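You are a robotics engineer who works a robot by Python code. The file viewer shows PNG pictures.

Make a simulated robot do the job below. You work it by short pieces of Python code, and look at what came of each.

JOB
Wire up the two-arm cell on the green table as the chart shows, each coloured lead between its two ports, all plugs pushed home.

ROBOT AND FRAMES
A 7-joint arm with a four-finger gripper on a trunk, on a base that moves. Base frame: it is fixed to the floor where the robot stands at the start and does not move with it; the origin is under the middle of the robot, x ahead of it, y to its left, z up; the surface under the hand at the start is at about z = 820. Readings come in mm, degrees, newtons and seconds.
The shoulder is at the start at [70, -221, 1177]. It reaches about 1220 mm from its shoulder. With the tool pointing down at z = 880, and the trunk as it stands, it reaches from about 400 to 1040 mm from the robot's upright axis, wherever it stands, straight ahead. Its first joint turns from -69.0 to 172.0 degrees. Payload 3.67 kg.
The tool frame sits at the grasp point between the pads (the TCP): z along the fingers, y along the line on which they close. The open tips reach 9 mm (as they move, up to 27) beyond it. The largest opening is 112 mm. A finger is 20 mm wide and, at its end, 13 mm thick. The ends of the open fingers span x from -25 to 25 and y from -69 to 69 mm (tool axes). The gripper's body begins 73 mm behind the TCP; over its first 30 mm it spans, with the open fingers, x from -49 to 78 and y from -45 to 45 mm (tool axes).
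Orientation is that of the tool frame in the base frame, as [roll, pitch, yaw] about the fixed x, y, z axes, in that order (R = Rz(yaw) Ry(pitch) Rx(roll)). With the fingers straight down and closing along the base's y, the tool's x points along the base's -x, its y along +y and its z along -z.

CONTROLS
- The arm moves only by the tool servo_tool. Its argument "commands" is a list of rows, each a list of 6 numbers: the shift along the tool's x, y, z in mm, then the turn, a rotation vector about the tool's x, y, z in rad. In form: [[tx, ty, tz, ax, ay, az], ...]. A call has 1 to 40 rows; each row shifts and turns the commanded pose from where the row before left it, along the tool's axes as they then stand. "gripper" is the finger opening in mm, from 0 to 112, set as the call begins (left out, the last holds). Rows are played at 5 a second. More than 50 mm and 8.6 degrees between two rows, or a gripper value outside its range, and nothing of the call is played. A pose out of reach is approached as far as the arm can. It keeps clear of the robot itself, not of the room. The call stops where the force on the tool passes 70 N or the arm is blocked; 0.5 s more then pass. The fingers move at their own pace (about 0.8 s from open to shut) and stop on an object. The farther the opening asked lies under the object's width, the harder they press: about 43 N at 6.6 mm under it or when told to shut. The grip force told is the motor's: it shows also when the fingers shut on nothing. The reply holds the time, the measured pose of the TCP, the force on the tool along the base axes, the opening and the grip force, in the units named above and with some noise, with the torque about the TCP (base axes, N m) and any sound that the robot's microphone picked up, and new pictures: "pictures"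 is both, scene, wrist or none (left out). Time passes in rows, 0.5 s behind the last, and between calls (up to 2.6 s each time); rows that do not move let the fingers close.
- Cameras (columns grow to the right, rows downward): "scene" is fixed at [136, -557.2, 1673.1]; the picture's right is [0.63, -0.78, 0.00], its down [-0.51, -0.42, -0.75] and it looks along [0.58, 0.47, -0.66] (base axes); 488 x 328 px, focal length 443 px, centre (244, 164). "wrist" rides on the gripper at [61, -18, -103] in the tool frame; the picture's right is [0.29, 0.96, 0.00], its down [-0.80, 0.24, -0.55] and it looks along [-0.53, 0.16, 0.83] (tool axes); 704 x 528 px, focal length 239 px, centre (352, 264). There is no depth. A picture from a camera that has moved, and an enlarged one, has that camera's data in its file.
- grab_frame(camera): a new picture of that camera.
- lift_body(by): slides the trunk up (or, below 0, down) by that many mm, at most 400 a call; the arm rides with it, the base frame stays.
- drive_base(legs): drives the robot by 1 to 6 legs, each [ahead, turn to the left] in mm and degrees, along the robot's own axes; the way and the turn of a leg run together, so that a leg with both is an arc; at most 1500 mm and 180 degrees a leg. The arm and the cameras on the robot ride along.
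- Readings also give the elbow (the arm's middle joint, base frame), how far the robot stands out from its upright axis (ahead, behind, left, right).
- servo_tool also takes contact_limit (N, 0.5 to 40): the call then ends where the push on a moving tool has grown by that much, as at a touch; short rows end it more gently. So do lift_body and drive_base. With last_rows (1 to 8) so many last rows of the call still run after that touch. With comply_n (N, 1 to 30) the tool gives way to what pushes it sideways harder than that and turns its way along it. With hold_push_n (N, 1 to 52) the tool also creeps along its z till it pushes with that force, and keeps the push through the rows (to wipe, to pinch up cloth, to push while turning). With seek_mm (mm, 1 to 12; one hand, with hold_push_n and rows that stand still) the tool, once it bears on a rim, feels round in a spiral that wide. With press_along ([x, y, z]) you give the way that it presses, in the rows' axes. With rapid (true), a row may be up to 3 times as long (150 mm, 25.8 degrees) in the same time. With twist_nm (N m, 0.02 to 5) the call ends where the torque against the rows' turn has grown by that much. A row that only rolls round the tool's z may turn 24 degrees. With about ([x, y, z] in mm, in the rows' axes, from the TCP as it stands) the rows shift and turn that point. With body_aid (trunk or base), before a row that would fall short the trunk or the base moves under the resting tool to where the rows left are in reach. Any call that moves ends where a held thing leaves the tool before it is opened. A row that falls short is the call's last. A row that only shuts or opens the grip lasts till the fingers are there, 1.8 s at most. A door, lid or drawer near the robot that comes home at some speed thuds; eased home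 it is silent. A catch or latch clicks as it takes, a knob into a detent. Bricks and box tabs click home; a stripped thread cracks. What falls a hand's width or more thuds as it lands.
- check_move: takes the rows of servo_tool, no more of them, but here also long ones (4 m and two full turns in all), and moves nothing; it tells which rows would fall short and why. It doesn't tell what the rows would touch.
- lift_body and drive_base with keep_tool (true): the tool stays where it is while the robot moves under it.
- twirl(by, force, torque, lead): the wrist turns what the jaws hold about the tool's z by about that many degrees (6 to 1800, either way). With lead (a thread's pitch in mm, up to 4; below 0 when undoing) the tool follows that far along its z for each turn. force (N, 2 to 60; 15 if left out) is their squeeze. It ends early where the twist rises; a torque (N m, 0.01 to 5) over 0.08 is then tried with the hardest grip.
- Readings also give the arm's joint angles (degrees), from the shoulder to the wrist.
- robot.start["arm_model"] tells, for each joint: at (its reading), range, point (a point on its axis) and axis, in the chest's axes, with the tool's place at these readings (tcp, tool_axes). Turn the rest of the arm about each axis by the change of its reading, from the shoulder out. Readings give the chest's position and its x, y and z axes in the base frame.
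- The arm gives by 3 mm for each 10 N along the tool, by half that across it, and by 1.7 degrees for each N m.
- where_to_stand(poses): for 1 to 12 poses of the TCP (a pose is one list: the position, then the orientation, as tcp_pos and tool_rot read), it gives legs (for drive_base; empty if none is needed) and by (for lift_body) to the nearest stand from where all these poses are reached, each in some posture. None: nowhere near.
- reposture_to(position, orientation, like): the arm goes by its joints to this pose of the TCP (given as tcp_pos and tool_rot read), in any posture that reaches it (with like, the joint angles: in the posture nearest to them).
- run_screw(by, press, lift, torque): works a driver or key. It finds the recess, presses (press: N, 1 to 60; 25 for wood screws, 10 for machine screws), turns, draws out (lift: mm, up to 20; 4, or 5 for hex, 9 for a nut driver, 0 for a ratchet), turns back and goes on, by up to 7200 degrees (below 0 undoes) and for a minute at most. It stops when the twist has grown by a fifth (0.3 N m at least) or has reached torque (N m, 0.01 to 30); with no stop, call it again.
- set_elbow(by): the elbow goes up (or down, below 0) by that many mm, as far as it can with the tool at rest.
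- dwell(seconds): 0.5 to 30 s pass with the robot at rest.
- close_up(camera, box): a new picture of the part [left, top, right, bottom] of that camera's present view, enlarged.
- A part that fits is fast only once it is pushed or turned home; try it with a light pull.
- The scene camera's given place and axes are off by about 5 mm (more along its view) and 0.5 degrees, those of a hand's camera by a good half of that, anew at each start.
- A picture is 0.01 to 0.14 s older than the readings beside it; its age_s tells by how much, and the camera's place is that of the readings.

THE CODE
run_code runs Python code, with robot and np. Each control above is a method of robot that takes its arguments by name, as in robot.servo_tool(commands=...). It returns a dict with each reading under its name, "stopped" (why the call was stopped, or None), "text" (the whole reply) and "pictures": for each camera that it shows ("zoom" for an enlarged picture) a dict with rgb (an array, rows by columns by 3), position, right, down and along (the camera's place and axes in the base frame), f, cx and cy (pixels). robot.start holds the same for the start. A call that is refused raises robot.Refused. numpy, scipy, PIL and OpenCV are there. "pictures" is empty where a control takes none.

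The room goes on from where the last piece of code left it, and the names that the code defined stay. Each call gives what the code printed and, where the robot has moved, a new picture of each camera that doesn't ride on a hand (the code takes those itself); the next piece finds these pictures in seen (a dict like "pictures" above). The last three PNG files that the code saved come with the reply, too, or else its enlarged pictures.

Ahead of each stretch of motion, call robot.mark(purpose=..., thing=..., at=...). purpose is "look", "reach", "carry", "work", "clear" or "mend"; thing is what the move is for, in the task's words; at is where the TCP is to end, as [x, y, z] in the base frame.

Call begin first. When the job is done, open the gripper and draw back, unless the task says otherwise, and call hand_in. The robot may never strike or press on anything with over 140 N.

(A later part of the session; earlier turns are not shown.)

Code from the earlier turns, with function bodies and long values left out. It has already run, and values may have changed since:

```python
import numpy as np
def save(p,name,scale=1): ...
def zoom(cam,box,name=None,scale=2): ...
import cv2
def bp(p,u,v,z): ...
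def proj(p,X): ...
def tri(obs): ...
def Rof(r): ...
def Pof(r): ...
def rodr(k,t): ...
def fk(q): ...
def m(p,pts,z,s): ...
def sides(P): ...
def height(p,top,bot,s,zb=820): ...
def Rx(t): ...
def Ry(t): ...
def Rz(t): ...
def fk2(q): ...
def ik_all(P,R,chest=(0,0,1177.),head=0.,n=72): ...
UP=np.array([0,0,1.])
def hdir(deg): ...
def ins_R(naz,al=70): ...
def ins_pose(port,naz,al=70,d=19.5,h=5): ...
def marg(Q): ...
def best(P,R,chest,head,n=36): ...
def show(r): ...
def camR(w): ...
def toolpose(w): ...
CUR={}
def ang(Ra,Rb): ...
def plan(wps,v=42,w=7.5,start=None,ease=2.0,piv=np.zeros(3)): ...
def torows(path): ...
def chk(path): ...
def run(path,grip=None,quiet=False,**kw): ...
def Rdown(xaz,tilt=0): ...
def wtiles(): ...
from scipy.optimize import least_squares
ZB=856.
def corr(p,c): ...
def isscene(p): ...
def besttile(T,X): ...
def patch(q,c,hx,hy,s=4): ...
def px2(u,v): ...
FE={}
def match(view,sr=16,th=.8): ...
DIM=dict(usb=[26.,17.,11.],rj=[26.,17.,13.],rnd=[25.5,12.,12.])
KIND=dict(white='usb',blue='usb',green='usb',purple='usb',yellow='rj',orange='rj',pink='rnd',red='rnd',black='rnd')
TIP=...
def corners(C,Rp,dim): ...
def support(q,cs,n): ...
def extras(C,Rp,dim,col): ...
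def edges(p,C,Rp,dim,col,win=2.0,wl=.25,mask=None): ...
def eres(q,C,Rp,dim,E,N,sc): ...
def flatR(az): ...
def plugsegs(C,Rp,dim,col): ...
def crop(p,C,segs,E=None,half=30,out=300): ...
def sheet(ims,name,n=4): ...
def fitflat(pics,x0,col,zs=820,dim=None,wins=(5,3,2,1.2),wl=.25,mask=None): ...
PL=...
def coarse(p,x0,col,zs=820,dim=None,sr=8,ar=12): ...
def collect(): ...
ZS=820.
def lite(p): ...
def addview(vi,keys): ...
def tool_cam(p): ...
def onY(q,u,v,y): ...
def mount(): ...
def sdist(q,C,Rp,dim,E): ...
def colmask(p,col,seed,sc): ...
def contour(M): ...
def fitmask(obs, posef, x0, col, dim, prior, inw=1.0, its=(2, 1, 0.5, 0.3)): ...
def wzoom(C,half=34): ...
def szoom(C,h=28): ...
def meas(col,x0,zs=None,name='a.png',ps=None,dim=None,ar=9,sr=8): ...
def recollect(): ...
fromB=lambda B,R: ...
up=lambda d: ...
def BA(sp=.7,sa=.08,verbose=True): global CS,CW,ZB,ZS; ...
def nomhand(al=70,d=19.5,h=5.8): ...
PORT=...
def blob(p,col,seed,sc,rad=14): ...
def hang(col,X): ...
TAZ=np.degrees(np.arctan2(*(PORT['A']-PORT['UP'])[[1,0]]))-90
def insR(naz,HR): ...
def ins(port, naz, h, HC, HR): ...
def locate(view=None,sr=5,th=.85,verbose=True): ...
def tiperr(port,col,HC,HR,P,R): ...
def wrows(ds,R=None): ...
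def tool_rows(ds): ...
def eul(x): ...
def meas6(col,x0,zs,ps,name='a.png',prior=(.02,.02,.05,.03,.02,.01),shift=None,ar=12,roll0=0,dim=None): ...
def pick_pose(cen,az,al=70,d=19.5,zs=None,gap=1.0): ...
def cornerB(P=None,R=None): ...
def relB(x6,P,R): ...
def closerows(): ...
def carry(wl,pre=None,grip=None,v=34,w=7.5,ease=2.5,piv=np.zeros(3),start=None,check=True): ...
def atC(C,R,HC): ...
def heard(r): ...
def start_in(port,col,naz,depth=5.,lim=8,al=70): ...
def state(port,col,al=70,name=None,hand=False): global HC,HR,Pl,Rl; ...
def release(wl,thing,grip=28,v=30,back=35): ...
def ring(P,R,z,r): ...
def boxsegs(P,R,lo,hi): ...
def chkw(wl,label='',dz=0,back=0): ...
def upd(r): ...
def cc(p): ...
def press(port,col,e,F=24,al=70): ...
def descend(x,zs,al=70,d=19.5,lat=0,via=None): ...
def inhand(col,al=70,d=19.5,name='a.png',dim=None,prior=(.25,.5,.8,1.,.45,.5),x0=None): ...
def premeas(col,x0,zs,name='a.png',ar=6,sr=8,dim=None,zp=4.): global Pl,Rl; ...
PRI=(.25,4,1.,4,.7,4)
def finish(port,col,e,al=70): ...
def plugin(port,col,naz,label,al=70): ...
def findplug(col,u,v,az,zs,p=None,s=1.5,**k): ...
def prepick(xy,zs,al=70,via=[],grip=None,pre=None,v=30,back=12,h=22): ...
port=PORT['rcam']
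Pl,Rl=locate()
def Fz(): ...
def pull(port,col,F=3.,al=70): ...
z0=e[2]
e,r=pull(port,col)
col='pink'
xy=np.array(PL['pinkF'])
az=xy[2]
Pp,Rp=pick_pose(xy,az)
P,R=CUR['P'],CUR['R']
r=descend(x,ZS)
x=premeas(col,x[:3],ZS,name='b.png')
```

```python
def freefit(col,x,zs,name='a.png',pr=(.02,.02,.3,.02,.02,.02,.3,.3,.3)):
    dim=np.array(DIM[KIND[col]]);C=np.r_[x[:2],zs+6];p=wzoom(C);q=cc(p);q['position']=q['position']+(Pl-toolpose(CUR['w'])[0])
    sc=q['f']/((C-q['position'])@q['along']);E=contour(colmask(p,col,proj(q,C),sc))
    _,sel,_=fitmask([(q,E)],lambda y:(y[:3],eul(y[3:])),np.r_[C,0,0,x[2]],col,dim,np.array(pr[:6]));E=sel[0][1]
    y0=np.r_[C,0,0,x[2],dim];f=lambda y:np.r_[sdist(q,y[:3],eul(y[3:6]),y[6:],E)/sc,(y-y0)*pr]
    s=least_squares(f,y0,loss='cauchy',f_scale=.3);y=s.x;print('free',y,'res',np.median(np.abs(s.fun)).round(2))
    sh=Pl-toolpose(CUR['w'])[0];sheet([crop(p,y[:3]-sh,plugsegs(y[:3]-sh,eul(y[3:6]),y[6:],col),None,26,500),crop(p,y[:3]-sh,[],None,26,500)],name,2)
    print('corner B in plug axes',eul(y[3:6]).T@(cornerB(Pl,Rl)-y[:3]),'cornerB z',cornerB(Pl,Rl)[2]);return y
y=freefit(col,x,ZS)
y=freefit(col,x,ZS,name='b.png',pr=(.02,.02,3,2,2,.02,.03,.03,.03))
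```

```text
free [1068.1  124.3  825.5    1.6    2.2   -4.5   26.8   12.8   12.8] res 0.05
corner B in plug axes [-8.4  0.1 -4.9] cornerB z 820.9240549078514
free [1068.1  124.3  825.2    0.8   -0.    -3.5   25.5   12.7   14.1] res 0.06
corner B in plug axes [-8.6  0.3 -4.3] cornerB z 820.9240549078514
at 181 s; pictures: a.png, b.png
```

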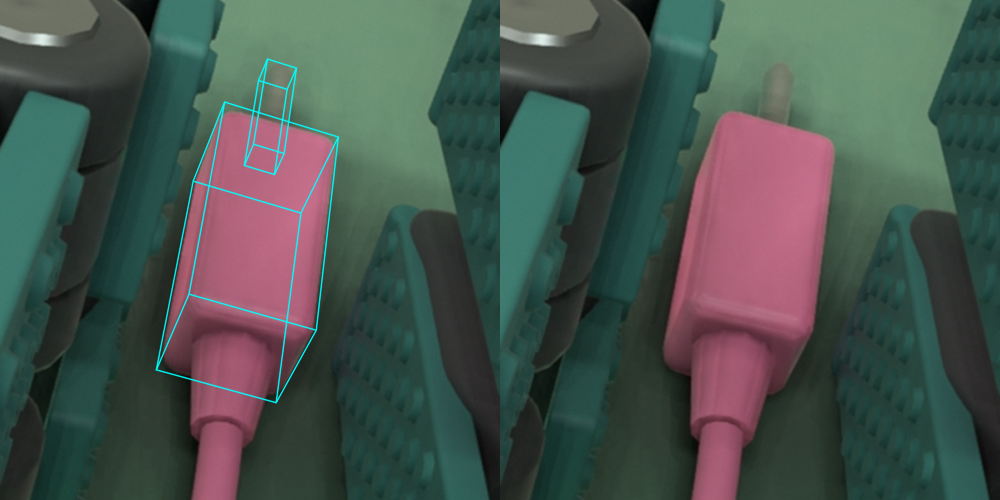

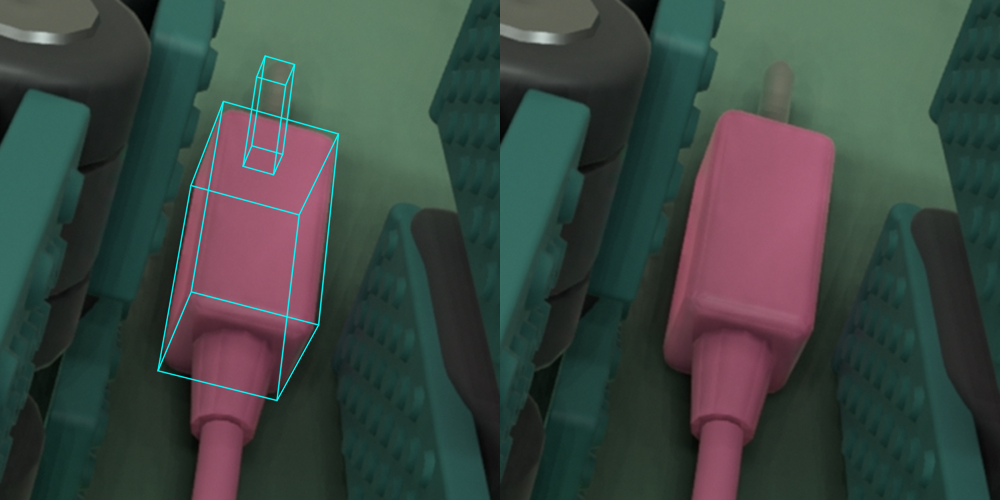

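```python
DIM['rnd']=[26.5,12.5,12.4]
HC,HR=nomhand(70,20.5);HC=HC+[0,1.,0]
port=PORT['relay'];Pi,Ri=ins(port,0,27,HC,HR);Pp,Rp=CUR['P'],CUR['R']
robot.mark(purpose='carry',thing='pink lead, far plug',at=Pi.round().tolist())
r=carry([(Pp+[-10,0,55],Rdown(-3,63)),(np.array([945,70,975.]),Rdown(-1,20)),(Pi+[4,8,30],Rdown(0,-15)),(Pi,Ri)],pre=wrows([[0,0,.7],[0,0,0],[0,0,0]]),grip=2,v=30,ease=3);print(r['elbow'])
save(CUR['w'],'b.png',1.2);save(zoom('wrist',[290,150,430,290]),'c.png',1.4)
Pl,Rl=locate();HC,HR=inhand(col,d=20.5,prior=PRI);tip=tiperr(port,col,HC,HR,Pl,Rl)
```

```text
t 186.1 P [888.4, 15.3, 923.6] rot [179.8, 19.8, -0.5] F [0.0, -0.3, 0.4] M [0.05, -0.05, -0.02] open 13.2 43.0 q [79.7, 51.1, 77.8, 73.2, 105.2, 81.5, 48.9] stop None
  rows 20 err [ 0.2 -0.2  1.4] []
[664.3, -317.0, 1305.9]
locate ['stop', 't2', 't3', 't21'] shift [0.5, 1.84, -1.04] rot [0.03, -0.05, -0.01] med 0.02
in hand: along,lat,up,roll,pitch,yaw [0.42, 0.12, -0.18, -0.02, -0.69, -0.03] res 0.15
tip-port (table axes) [0.7, 2.53, 13.66] axis lean [0.8, -0.1] n az 5.5
at 186 s; pictures: scene, b.png, c.png, a.png
```

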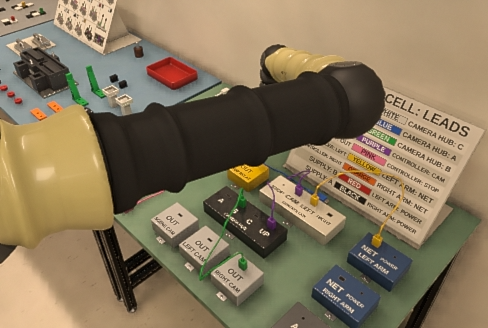

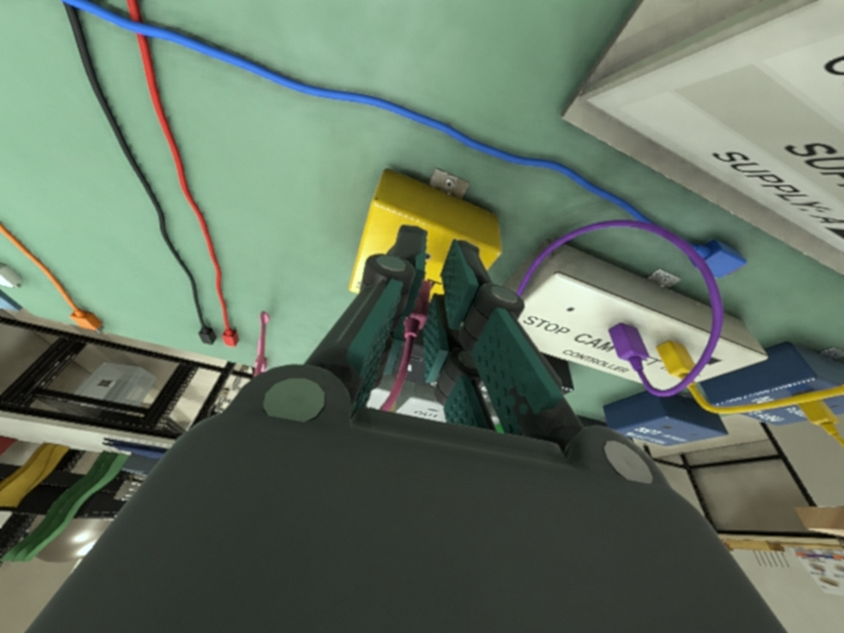

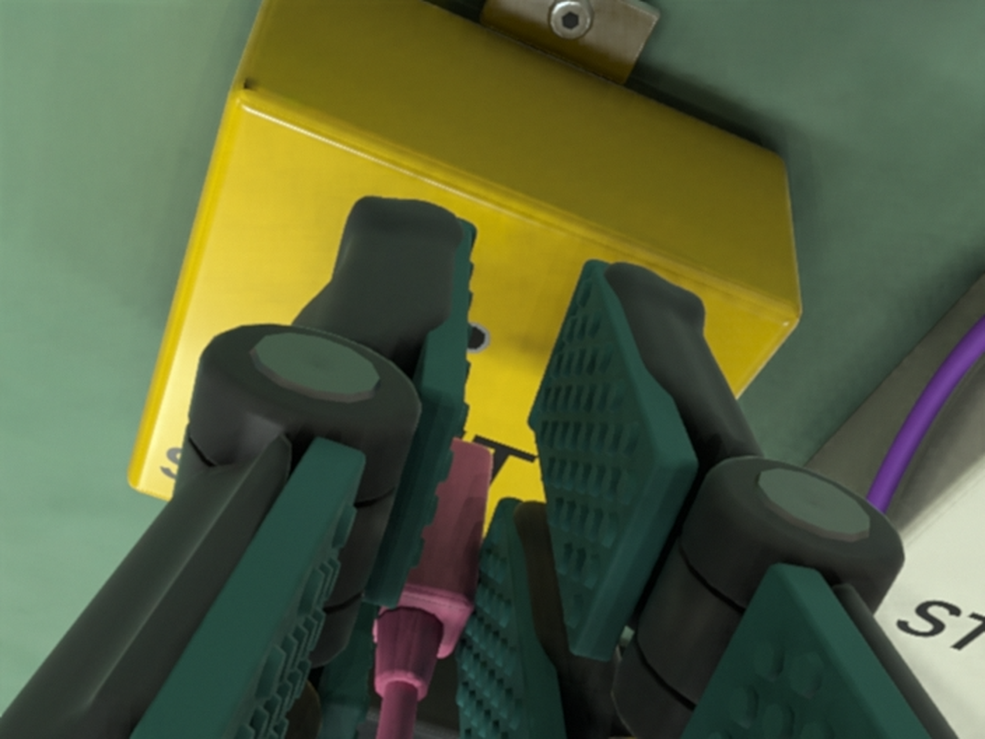

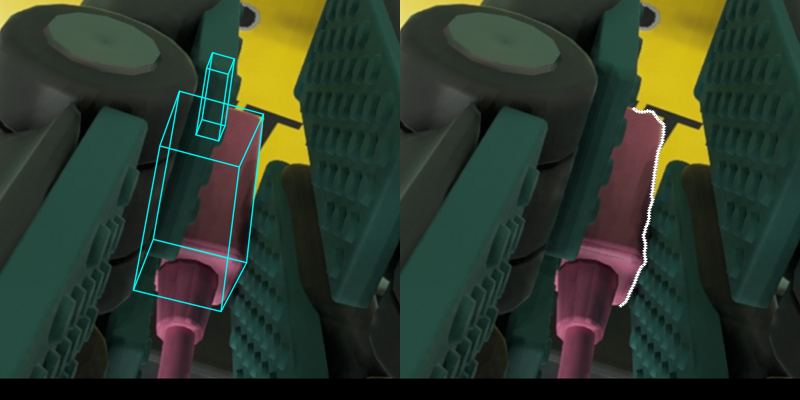

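```python
def portview(port,rad,name='a.png'):
    Pw,Rw=toolpose(CUR['w']);Rd=Rl@Rw.T;f=lambda X:Pw+(np.array(X)-Pl)@Rd
    p=wzoom(f(port),20);t=np.linspace(0,2*np.pi,40)
    segs=[f(port+rad*np.c_[np.cos(t),np.sin(t),0*t])] if np.isscalar(rad) else [f(port+np.array([[a*rad[0],b*rad[1],0] for a,b in[(1,1),(1,-1),(-1,-1),(-1,1),(1,1)]])@Rz(np.radians(TAZ)).T)]
    sheet([crop(p,f(port),segs,None,14,450),crop(p,f(port),[],None,14,450)],name,2)
portview(port,2.9)
```

```text
at 186 s; pictures: a.png
```

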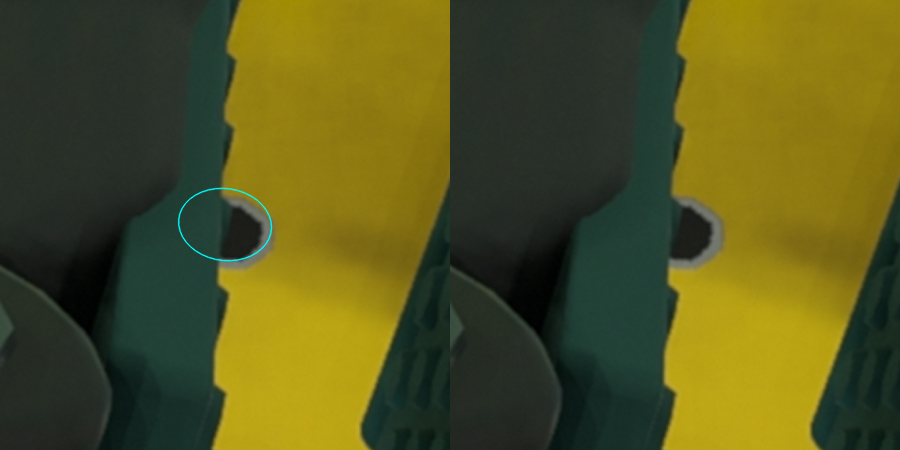

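```python
for k in PORT:
    if k not in FE: continue
    F=FE[k];q=cc(F['ref']);c=bp(q,*F['uv'],ZB);A=patch(q,c,7,10,8)
    # point symmetry of the hole and its rim
    B=patch(q,c,9,12,8);M=cv2.matchTemplate(B,A[::-1,::-1].copy(),cv2.TM_CCOEFF_NORMED);i,j=np.unravel_index(M.argmax(),M.shape)
    d=np.array([2-i/8,2-j/8,0])/2;PORT[k]=FE[k]['X']+d;print(k,d[:2].round(2).tolist(),round(float(M.max()),2),end='; ')
PORT['supB']=PORT['supA']+50*hdir(TAZ-90);port=PORT['relay'].copy();print()
portview(port,2.9)
```

```text
relay [-0.06, -0.31] 1.0; stop [-0.25, -0.38] 1.0; cam [-0.12, -0.38] 1.0; left [0.06, 0.06] 1.0; right [-0.31, -0.06] 1.0; lanet [-0.12, -0.19] 1.0; lapow [-0.06, -0.06] 0.99; ranet [-0.31, -0.19] 1.0; rapow [-0.25, -0.06] 0.99; supA [0.0, -0.19] 1.0; A [0.06, -0.25] 0.99; B [-0.25, -0.19] 0.99; C [-0.19, -0.12] 0.99; UP [-0.06, -0.12] 0.99; scam [-0.19, -0.25] 1.0; lcam [-0.19, -0.38] 1.0; rcam [-0.25, -0.25] 1.0;
at 186 s; pictures: a.png
```

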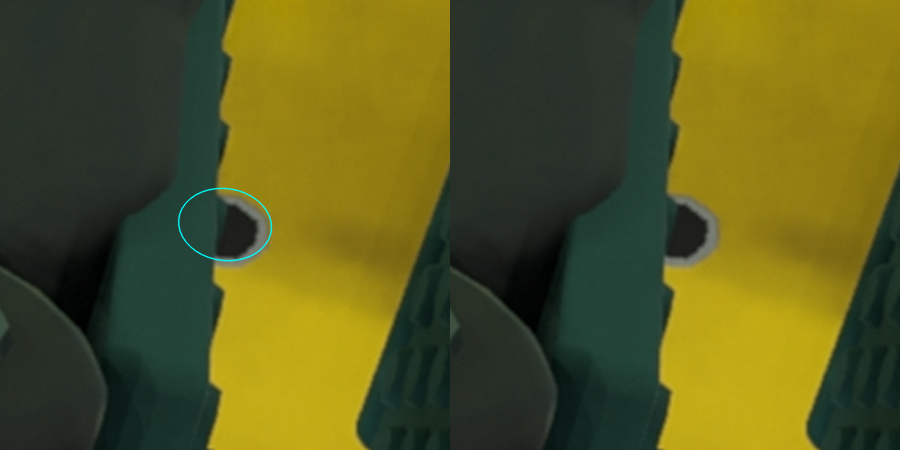

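```python
port=PORT['relay']+[-.45,.1,0]
HR=nomhand()[1]
ok=plugin(port,col,0,'pink plug into STOP RELAY: OUT')
save(zoom('wrist',[290,150,430,290]),'c.png',1.)
```

```text
start F [-1.6, 0.6, 3.1] None []
tip-port (table axes) [-0.17, 0.19, -7.31] axis lean [-0.5, 0.0] n az 5.9
press F [0.6, -3.4, 18.4] M [-0.09, 0.46, 0.08] None ['heard: snap']
tip-port (table axes) [-0.21, 0.07, -13.86] axis lean [-0.9, 0.0] n az 6.0
pull F [-1.9, -2.69, 7.67] []
pull F [-0.31, -0.41, -3.9] []
tip-port (table axes) [-0.05, 0.04, -13.54] axis lean [-0.1, 0.1] n az 5.9
home
at 193 s; pictures: scene, c.png
```

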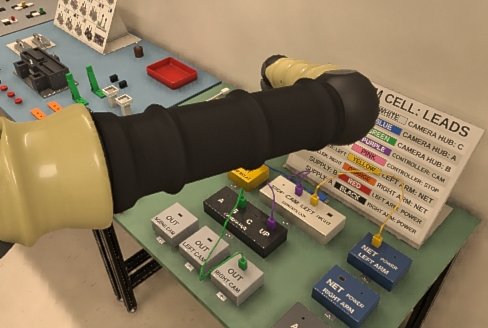

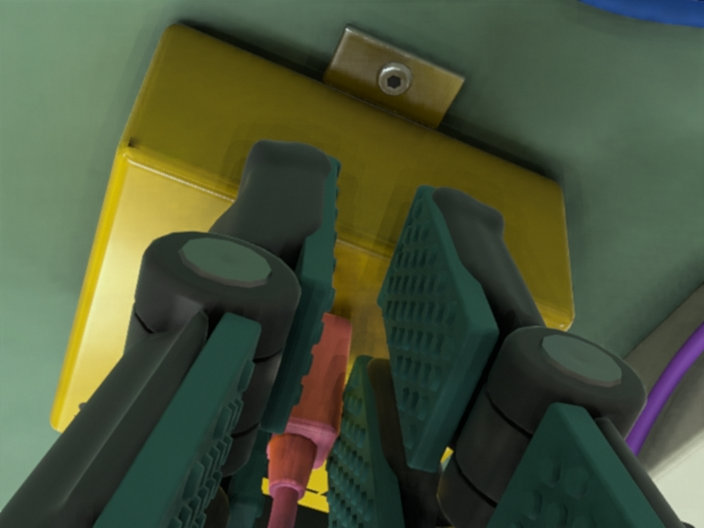

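```python
assert ok
col='blue';xy=np.array(PL['blueL']);az=xy[2];Pp,Rp=pick_pose(xy,az)
P,R=CUR['P'],CUR['R']
robot.mark(purpose='reach',thing='blue lead, left plug',at=Pp.round().tolist())
r=prepick(xy,ZS,via=[(P-40*R[:,2],R),(np.array([925,80,1000.]),Rdown(20,0)),(np.array([935,210,985.]),Rdown(60,45))],grip=27,pre=wrows([[0,0,-1.6],[0,0,0]]),v=34);print(r['elbow'])
save(CUR['w'],'b.png',1.2);z=zoom('scene',[110,90,340,300],'c.png')
x=premeas(col,xy,ZS)
```

```text
t 198.7 P [934.8, 269.7, 874.0] rot [179.6, -69.7, 74.1] F [0.0, 0.1, -0.1] M [0.0, 0.01, 0.04] open 27.0 0.0 q [41.9, 40.5, 121.8, 71.0, 126.3, 20.0, -74.4] stop None
  rows 23 err [ 0.1 -0.  -0.6] []
[582.2, -287.7, 1085.2]
locate [] shift [0.0, 0.0, 0.0] rot [0.0, 0.0, 0.0] med None
blue [945.1 302.2  76.2   2.1] res 0.12 corner B: d 30.4 lat 1.7 h 20.1
at 199 s; pictures: scene, b.png, c.png, a.png
```

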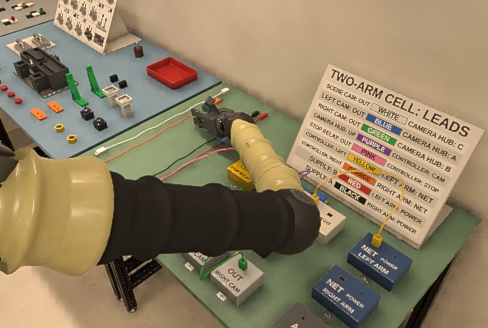

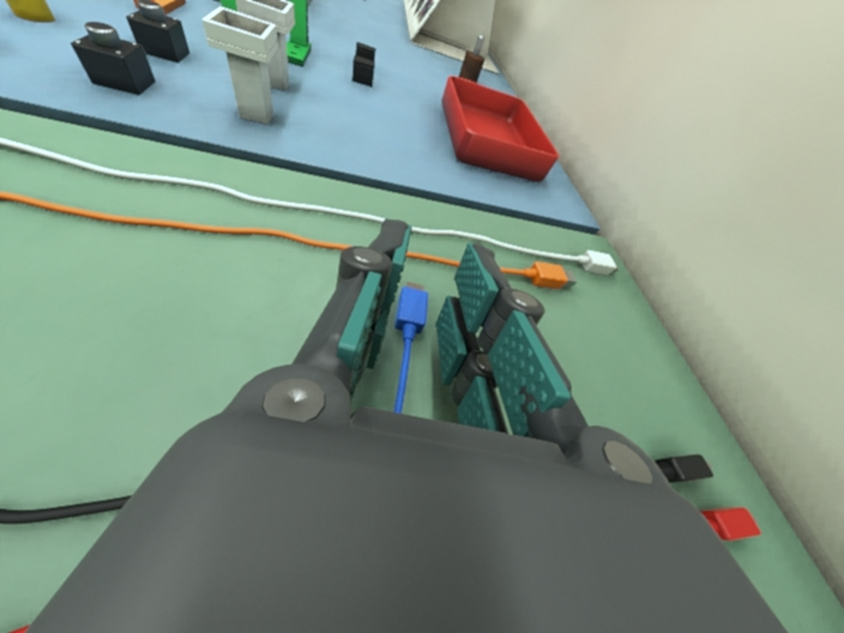

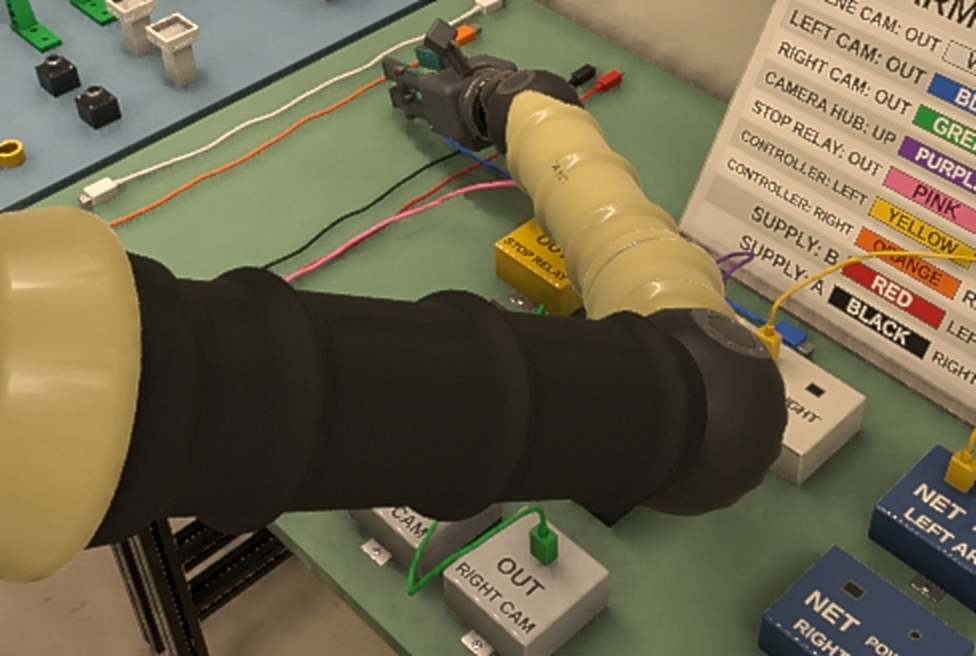

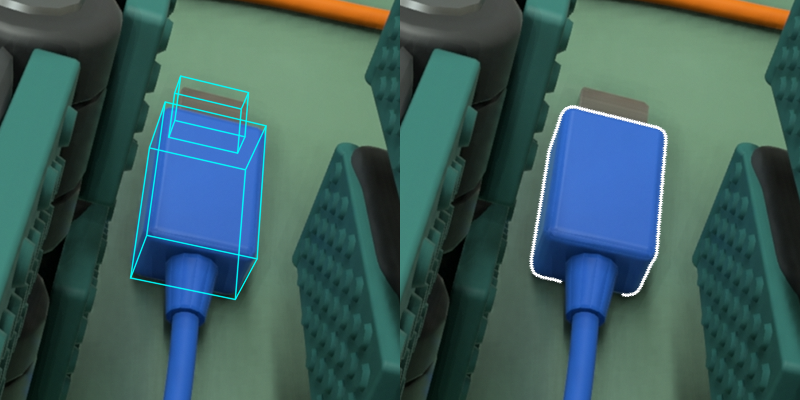

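```python
r=robot.set_elbow(by=330);upd(r);show(r);print(r['elbow'])
x=premeas(col,xy,ZS)
z=zoom('scene',[110,90,340,300],'c.png')
```

```text
t 200.3 P [934.1, 268.7, 873.8] rot [179.9, -69.8, 74.0] F [0.4, 0.2, -0.4] M [-0.03, 0.0, 0.03] open 27.0 0.1 q [52.6, 43.9, 101.9, 71.2, 163.4, 14.3, -100.2] stop None
[617.4, -288.0, 1145.5]
locate [] shift [0.0, -0.0, 0.0] rot [0.0, 0.0, 0.0] med None
blue [944.  301.7  76.2   2. ] res 0.11 corner B: d 30.9 lat 1.2 h 20.3
at 200 s; pictures: scene, a.png, c.png
```

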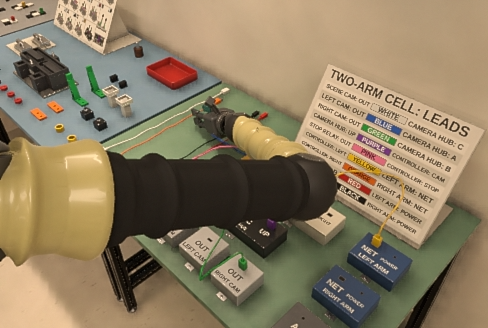

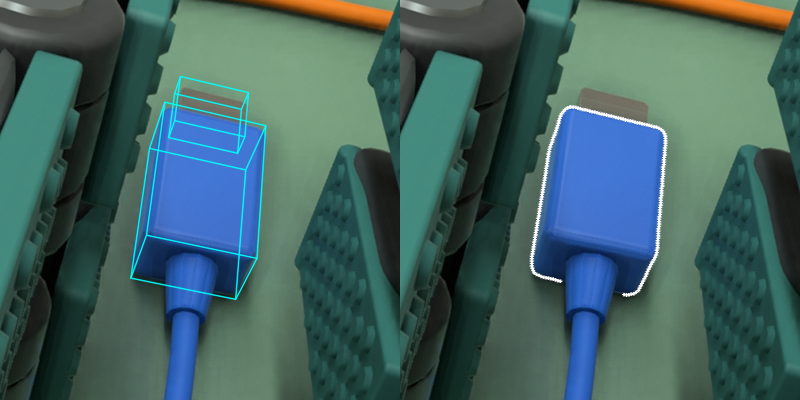

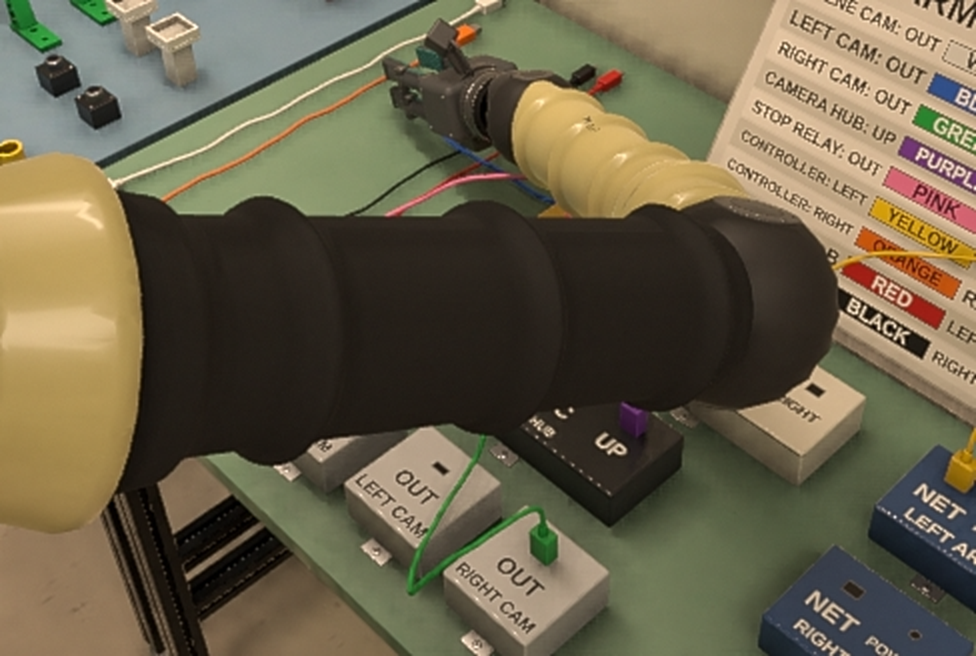

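```python
def descend(x,zs,al=70,d=19.5,lat=0,via=None):
    az=x[2];a=hdir(az);Pp,Rp=pick_pose(x,az,al,d,zs=zs+(x[3] if len(x)>3 else 0),gap=.6);Pp=Pp+lat*hdir(az+90)
    wl=([(Pp-via[0]*a+via[1]*UP,Rp)] if via else [])+[(Pp+2*UP,Rp)]
    path=plan(wl,v=4.8,w=2,ease=.8,start=(Pl,Rl))+plan([(Pp-3.5*UP,Rp)],v=.9,ease=0,start=wl[-1])[1:]
    r=robot.servo_tool(commands=torows(path),contact_limit=3);upd(r);show(r);return r
AL=64
r=descend(x,ZS,al=AL,d=19.,via=(6,13));print(r['elbow'])
x=premeas(col,x[:3],ZS,name='b.png')
z=zoom('scene',[110,90,340,300],'c.png')
```

```text
t 203.5 P [939.9, 283.3, 854.0] rot [179.9, -64.0, 76.1] F [0.0, 0.3, 2.0] M [0.02, 0.0, -0.01] open 27.0 0.0 q [53.4, 40.9, 102.5, 67.1, 140.7, 17.8, -79.6] stop stopped in row 13: the force on the tool changed by as much as was asked; the commanded pose now lies on the row's line, as far along as the tool got
[620.5, -258.7, 1140.0]
locate [] shift [0.0, 0.0, 0.0] rot [0.0, 0.0, 0.0] med None
blue [944.8 301.3  76.1   1.9] res 0.1 corner B: d 18.8 lat 0.2 h -1.2
at 203 s; pictures: scene, b.png, c.png
```

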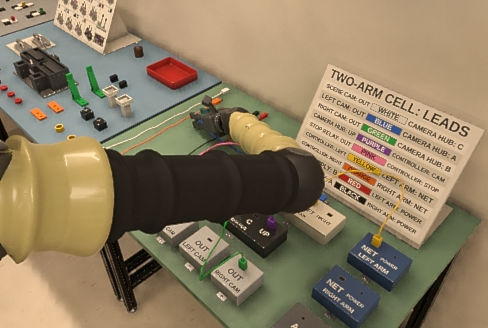

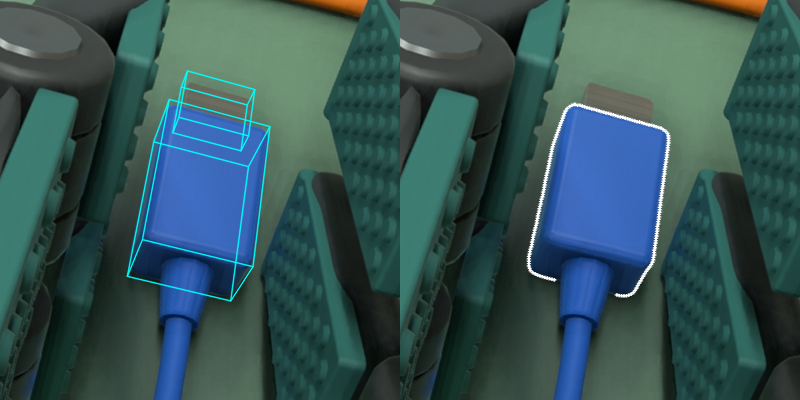

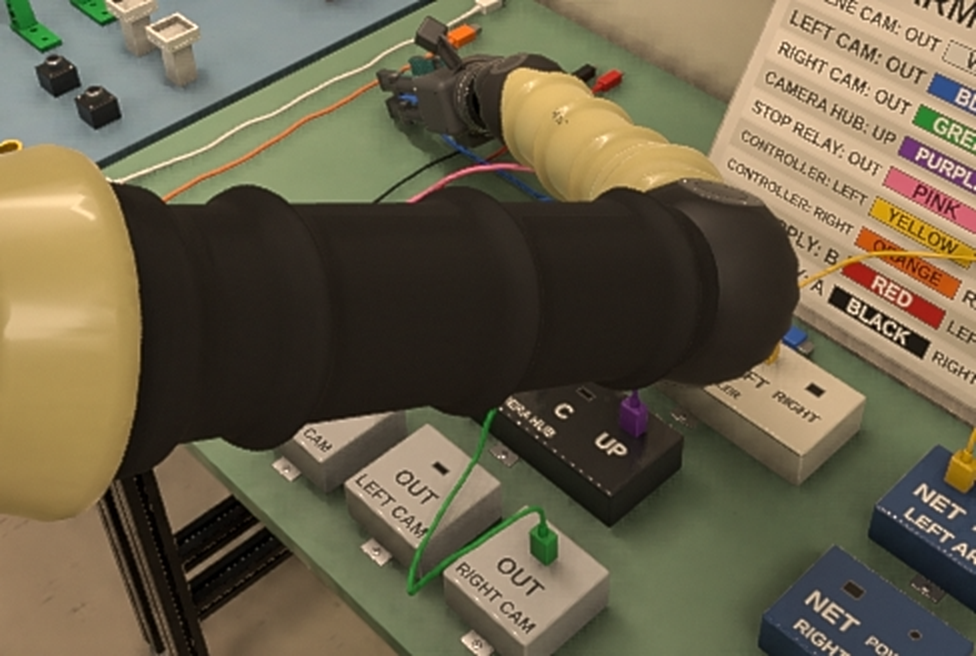

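```python
HC,HR=nomhand(AL,20);HC=HC+[0,1.,0]
port=PORT['lcam'];Pi,Ri=ins(port,TAZ,26,HC,HR);Pp,Rp=CUR['P'],CUR['R']
up_=[(Pp+[0,12,45],Rdown(76,62)),(np.array([938,365,1000.]),Rdown(78,48)),(np.array([925,370,1170.]),Rdown(65,28)),(np.array([895,320,1290.]),Rdown(30,8)),(np.array([835,318,1310.]),Rdown(5,0))]
land=[(np.array([815,320,1283.]),Rdown(5,0)),(np.array([700,315,1240.]),Rdown(3,0)),(np.array([590,270,1150.]),Rdown(0,-8)),(np.array([580,100,1040.]),Rdown(-3,-18)),(Pi+[-3,25,40],Ri),(Pi,Ri)]
chkw(up_+land)
robot.mark(purpose='carry',thing='blue lead',at=[835,318,1310])
r=carry(up_,pre=wrows([[0,0,.9],[0,0,0],[0,0,0]]),grip=6,v=28,ease=4);print(r['elbow'])
save(CUR['w'],'b.png',1.5);z=zoom('scene',[110,40,340,260],'c.png')
HC,HR=inhand(col,al=AL,d=20,prior=PRI)
```

```text
0 0 every row is in reach
t 209.9 P [834.8, 316.5, 1311.0] rot [-179.6, -0.1, 5.3] F [0.1, -0.5, -0.7] M [0.04, -0.03, 0.03] open 18.2 42.4 q [131.5, 14.9, 31.5, 77.1, 144.3, 66.4, 52.8] stop None
  rows 29 err [-0.4 -0.2  1.1] []
[574.3, -60.9, 1695.9]
in hand: along,lat,up,roll,pitch,yaw [-0.8, -0.04, 0.21, 0.02, 0.59, 0.12] res 0.15
at 212 s; pictures: scene, b.png, c.png, a.png
```

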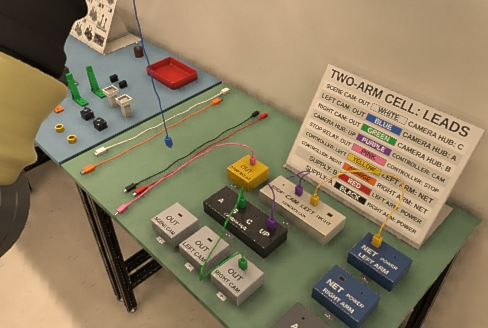

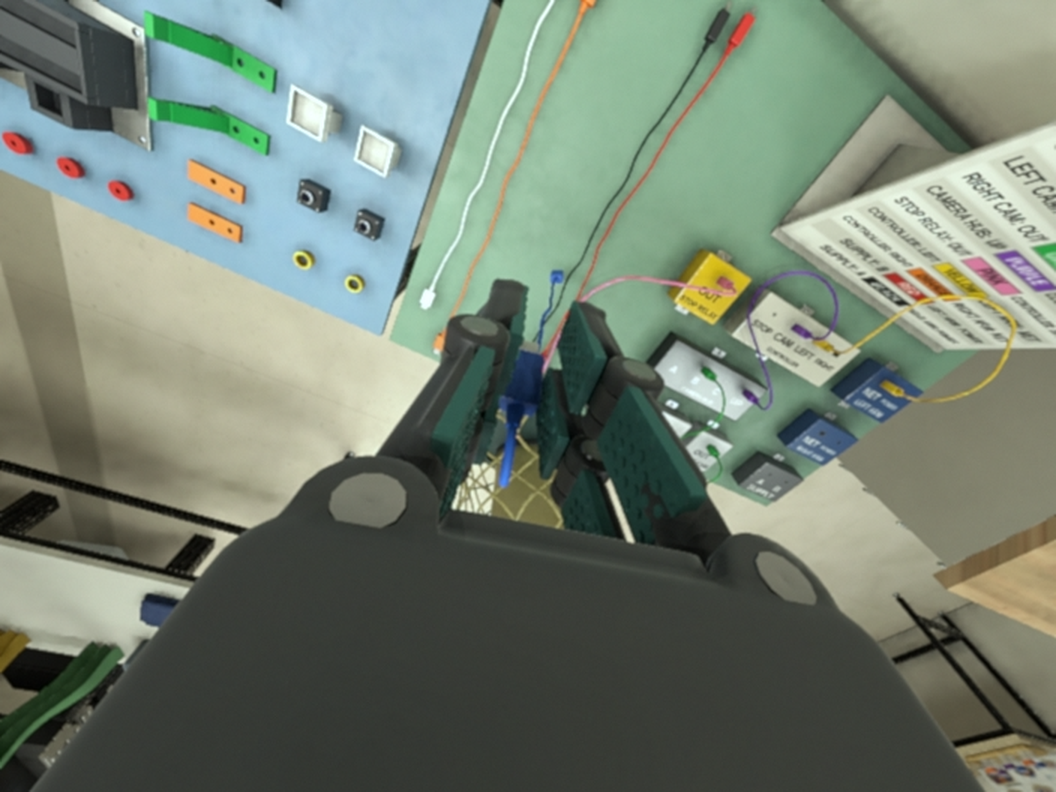

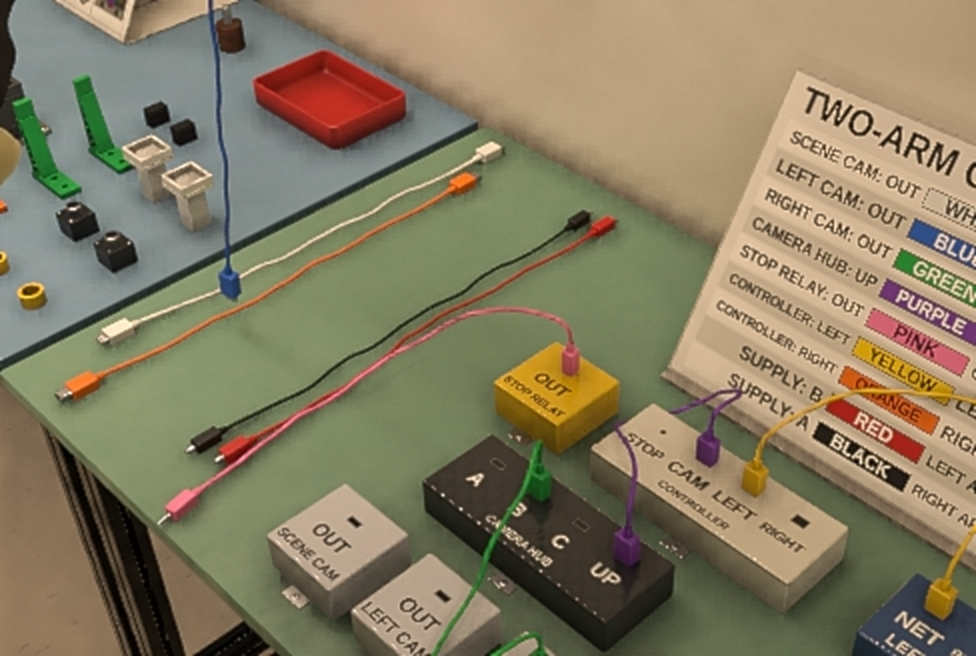

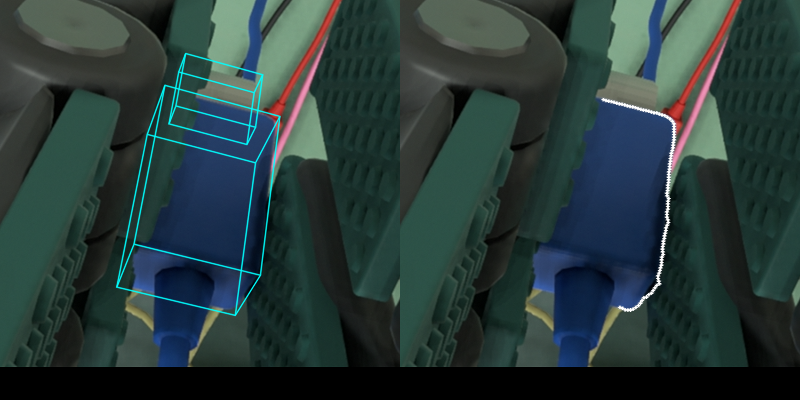

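```python
X,_=tri([(cc(z),230/2,283/2),(cc(CUR['w']),557/1.5,277/1.5)]);X=hang(col,X)
dxy=np.r_[np.array([770,318])-X[:2],0];dz=X[2]-23-ZS;print(dxy,dz)
Pi,Ri=ins(port,TAZ,26,HC,HR);P=CUR['P']+dxy
land=[(P+[-18,0,-dz+4],Rdown(5,0)),(P+[-130,-3,-dz-38],Rdown(3,0)),(P+[-240,-45,-dz-128],Rdown(0,-8))]
rest=[(np.array([580,100,1040.]),Rdown(-3,-18)),(Pi+[-3,25,40],Ri),(Pi,Ri)]
robot.mark(purpose='carry',thing='blue lead',at=Pi.round().tolist())
r=carry(land+rest,v=25,ease=3);print(r['elbow'])
save(CUR['w'],'b.png',1.2);z=zoom('scene',[110,90,300,300],'c.png')
Pl,Rl=locate();HC,HR=inhand(col,al=AL,d=20,prior=PRI);tip=tiperr(port,col,HC,HR,Pl,Rl)
```

```text
hang [784.2 271.5 924.5] [5.4 5.4] [ -50.4  -46.2 -386.6]
[-14.2  46.5   0. ] 82.25764398553588
t 222.4 P [618.6, -77.9, 920.4] rot [179.3, 25.4, -5.9] F [-0.8, -0.8, -0.4] M [0.0, 0.0, -0.02] open 18.2 43.3 q [121.0, 46.8, 9.3, 114.3, 131.0, 40.2, 53.2] stop None
  rows 36 err [ 0.1 -2.1  3.2] []
[640.6, -321.2, 1533.7]
locate ['scam', 't12', 't14', 't17'] shift [0.82, 0.69, -1.5] rot [0.01, -0.04, 0.03] med 0.04
in hand: along,lat,up,roll,pitch,yaw [-0.57, 0.01, -0.02, 0.01, 0.16, 0.07] res 0.14
tip-port (table axes) [1.21, -0.9, 17.93] axis lean [0.4, -0.6] n az 0.2
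at 222 s; pictures: scene, b.png, c.png, a.png
```

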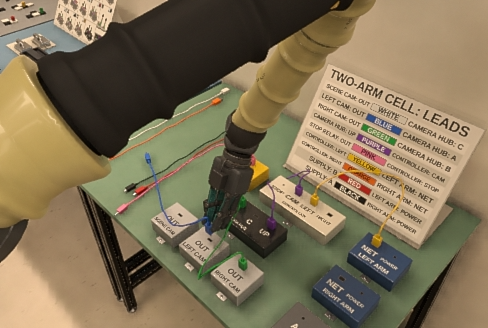

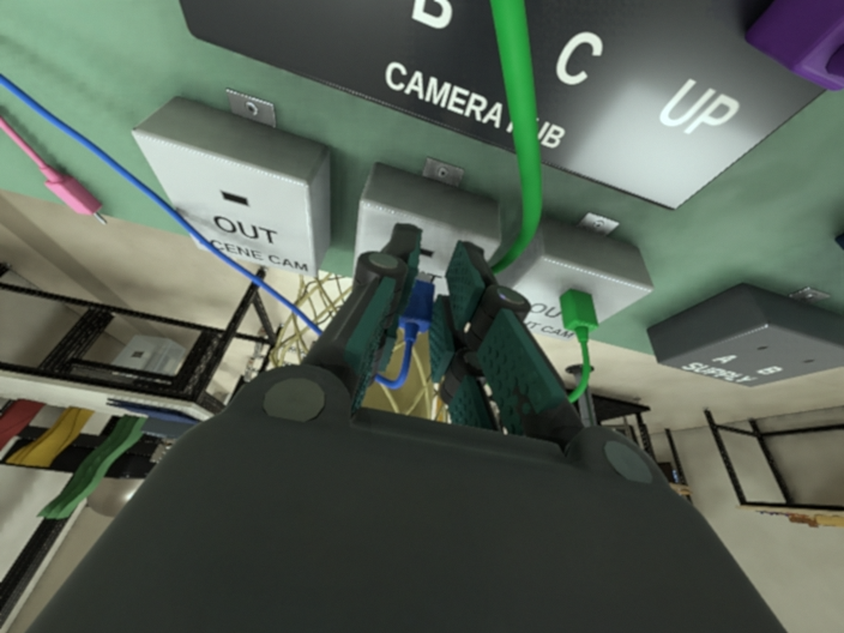

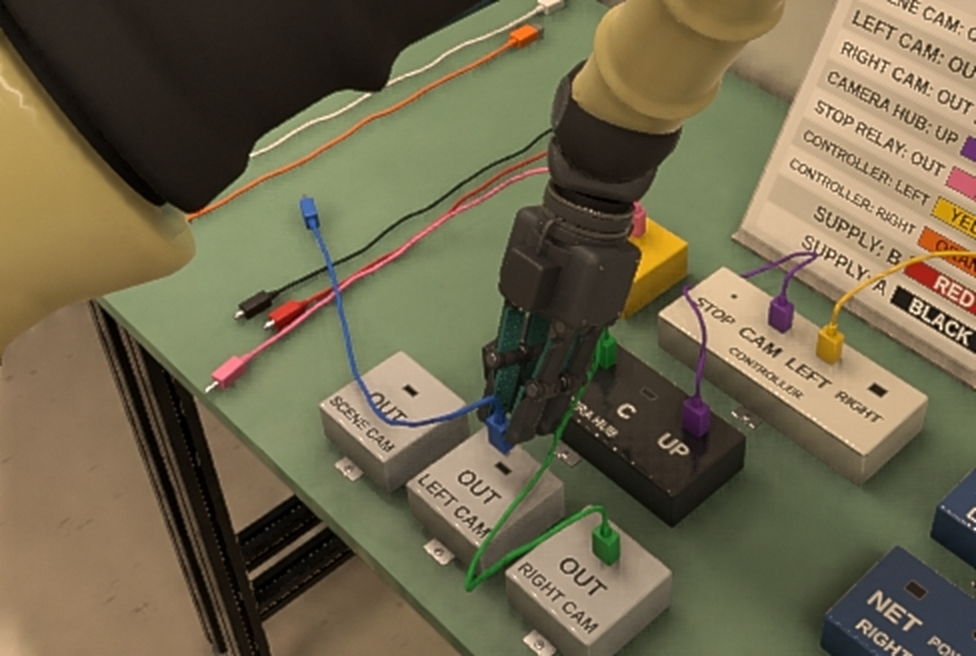

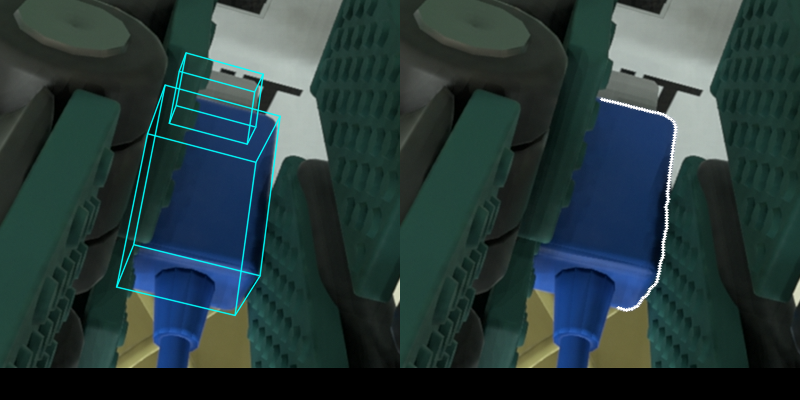

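```python
ok=plugin(port,col,TAZ,'blue plug into LEFT CAM: OUT',al=AL)
save(zoom('wrist',[290,150,430,290]),'c.png',1.)
z=zoom('scene',[110,90,300,300],'b.png')
C=bp(cc(z),308/2,212/2,ZS+7);print(C);p=szoom(C,18);sheet([crop(p,C,[],None,40,600)],'a.png',1)
```

```text
start F [3.1, -1.2, 4.4] None []
tip-port (table axes) [0.72, -0.1, -2.61] axis lean [-0.1, 0.3] n az -0.1
press F [2.4, -3.6, 30.8] M [-0.14, 0.68, 0.08] None ['heard: snap']
tip-port (table axes) [0.91, -0.26, -9.19] axis lean [-1.1, 0.1] n az 0.0
pull F [0.49, -0.56, -1.89] []
tip-port (table axes) [0.76, -0.09, -9.29] axis lean [0.1, 0.3] n az -0.1
home
[718.8 299.5 826.2]
at 228 s; pictures: scene, c.png, b.png, a.png
```

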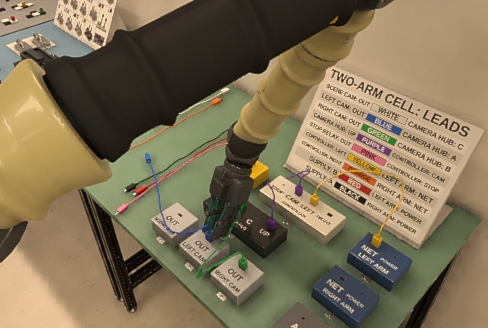

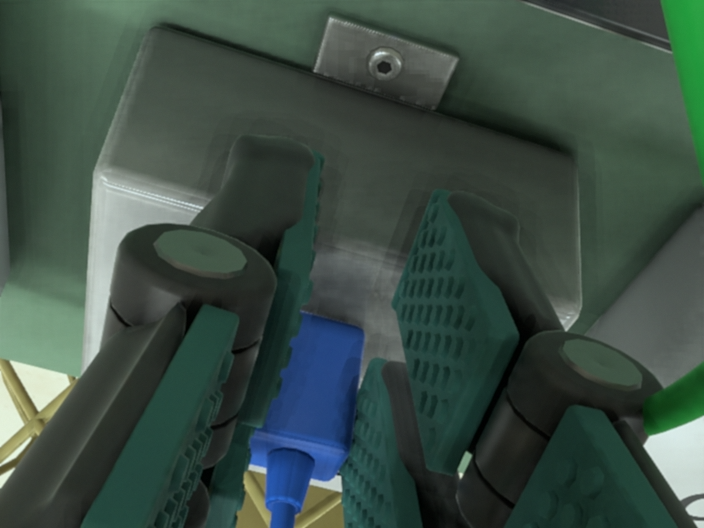

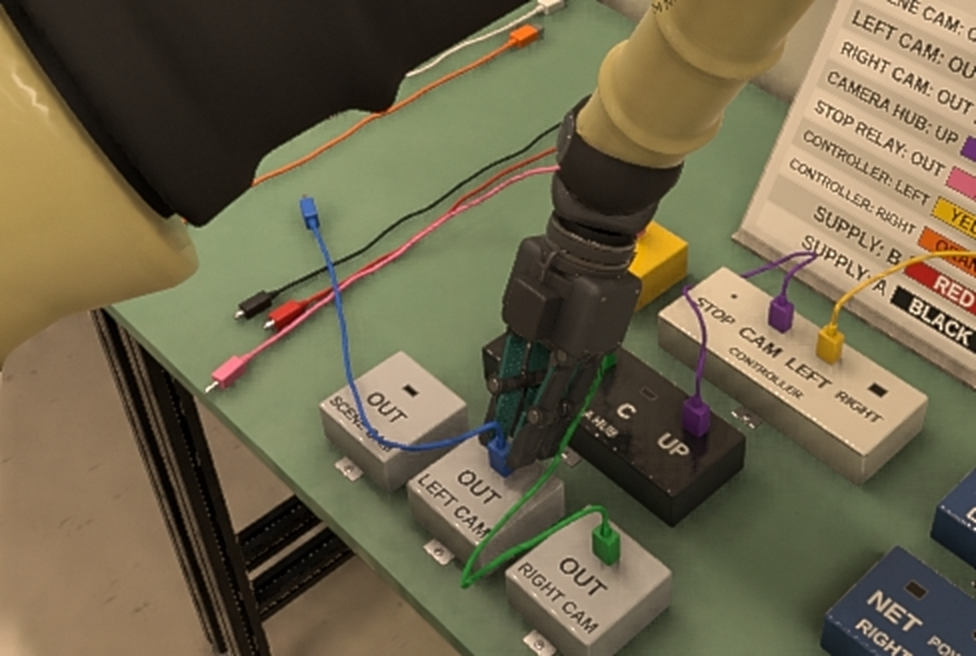

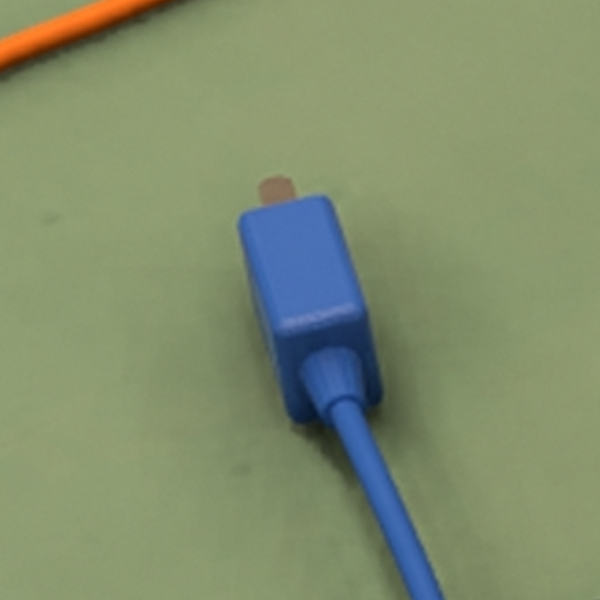

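```python
assert ok
DSIDE=[26.5,12.3,17.1];TIP['blue']=(10,4.5,12)
xy=meas(col,(718,298,62),ps=[szoom(C,18)],dim=DSIDE)
x6=meas6(col,np.r_[xy[:2],ZS+8.5,0,0,xy[2]],ZS,[szoom(C,18)],dim=DSIDE,prior=(.02,.02,2,.02,.02,.01),name='b.png')
def chestnow(): r=CUR['r'];return np.array(r['chest position'],float),np.degrees(np.arctan2(r['chest axes'][0][1],r['chest axes'][0][0]))
def opts(P,R,n=120,emin=1150):
    c,h=chestnow();Q=ik_all(P,R,c,h,n);E=np.array([Rz(np.radians(h))@fk2(q)[2]+c for q in Q]);k=E[:,2]>emin;return Q[k],E[k]
def jpath(q0,q1,n=9):
    c,h=chestnow();Rc=Rz(np.radians(h))
    for t in np.linspace(0,1,n):
        P,R,E,W=fk2(q0+t*(q1-q0));P=Rc@P+c;R=Rc@R
        low=min((P+R@np.array(v))[2] for v in[(25,25,27),(-25,25,27),(25,-25,27),(-25,-25,27),(78,-18,-103),(-49,0,-90)])
        print('  ',P.round(),'low',round(low),'z',R[:,2].round(2),'elbow',(Rc@E+c).round())
az=xy[2];a=hdir(az);Pp,Rp=pick_pose(xy,az)
Pa,Ra=Pp-25*a+95*UP,Rdown(az,55)
Q,E=opts(Pa,Ra)
for q,e in list(zip(Q,E))[::2]:
    if q[5]<0: print(np.degrees(q).round(),e.round(),marg(q[None]).round())
```

```text
blue [717.5 295.4  59.2] res 0.08 cornerB rel: d 397.3 lat -74.8 h 58.9
blue xyz [717.6 295.5 827.7] roll,pitch(+ = tip down),az [-0.9  0.8 59.2] res 0.06 low -0.3
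[114.   1.   2. 117. 153. -57.  -4.] [ 600.   80. 1556.] [11.]
[114.   6.   5. 117. 153. -55. -10.] [ 620.   43. 1552.] [11.]
[113.   8.   7. 117. 154. -53. -13.] [ 629.   24. 1549.] [10.]
[113.  11.   9. 117. 154. -52. -16.] [ 638.    5. 1545.] [10.]
[113.  13.  11. 117. 155. -51. -19.] [ 646.  -14. 1540.] [9.]
[112.  15.  12. 117. 155. -50. -22.] [ 653.  -33. 1534.] [9.]
[111.  18.  14. 117. 156. -49. -25.] [ 660.  -52. 1528.] [8.]
[111.  20.  16. 117. 157. -48. -28.] [ 666.  -71. 1520.] [7.]
[110.  23.  18. 117. 157. -47. -31.] [ 671.  -90. 1512.] [7.]
[109.  25.  20. 117. 158. -46. -35.] [ 675. -108. 1502.] [6.]
[108.  27.  22. 117. 159. -45. -38.] [ 679. -127. 1492.] [5.]
[107.  29.  25. 117. 160. -44. -42.] [ 682. -145. 1481.] [4.]
[106.  32.  27. 117. 162. -43. -46.] [ 685. -162. 1470.] [2.]
[104.  34.  29. 117. 163. -42. -49.] [ 686. -180. 1457.] [1.]
[111. -21. -14. 117. 155. -68.  20.] [ 487.  230. 1524.] [2.]
[112. -19. -12. 117. 154. -67.  18.] [ 501.  215. 1531.] [4.]
[113. -16. -10. 117. 154. -65.  15.] [ 514.  200. 1538.] [7.]
[113. -14.  -9. 117. 153. -64.  12.] [ 528.  185. 1543.] [9.]
[113. -12.  -7. 117. 153. -63.  10.] [ 541.  168. 1547.] [11.]
[114.  -9.  -5. 117. 153. -62.   7.] [ 553.  152. 1551.] [11.]
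[114.  -4.  -2. 117. 153. -59.   2.] [ 577.  117. 1555.] [11.]
at 228 s; pictures: a.png, b.png
```

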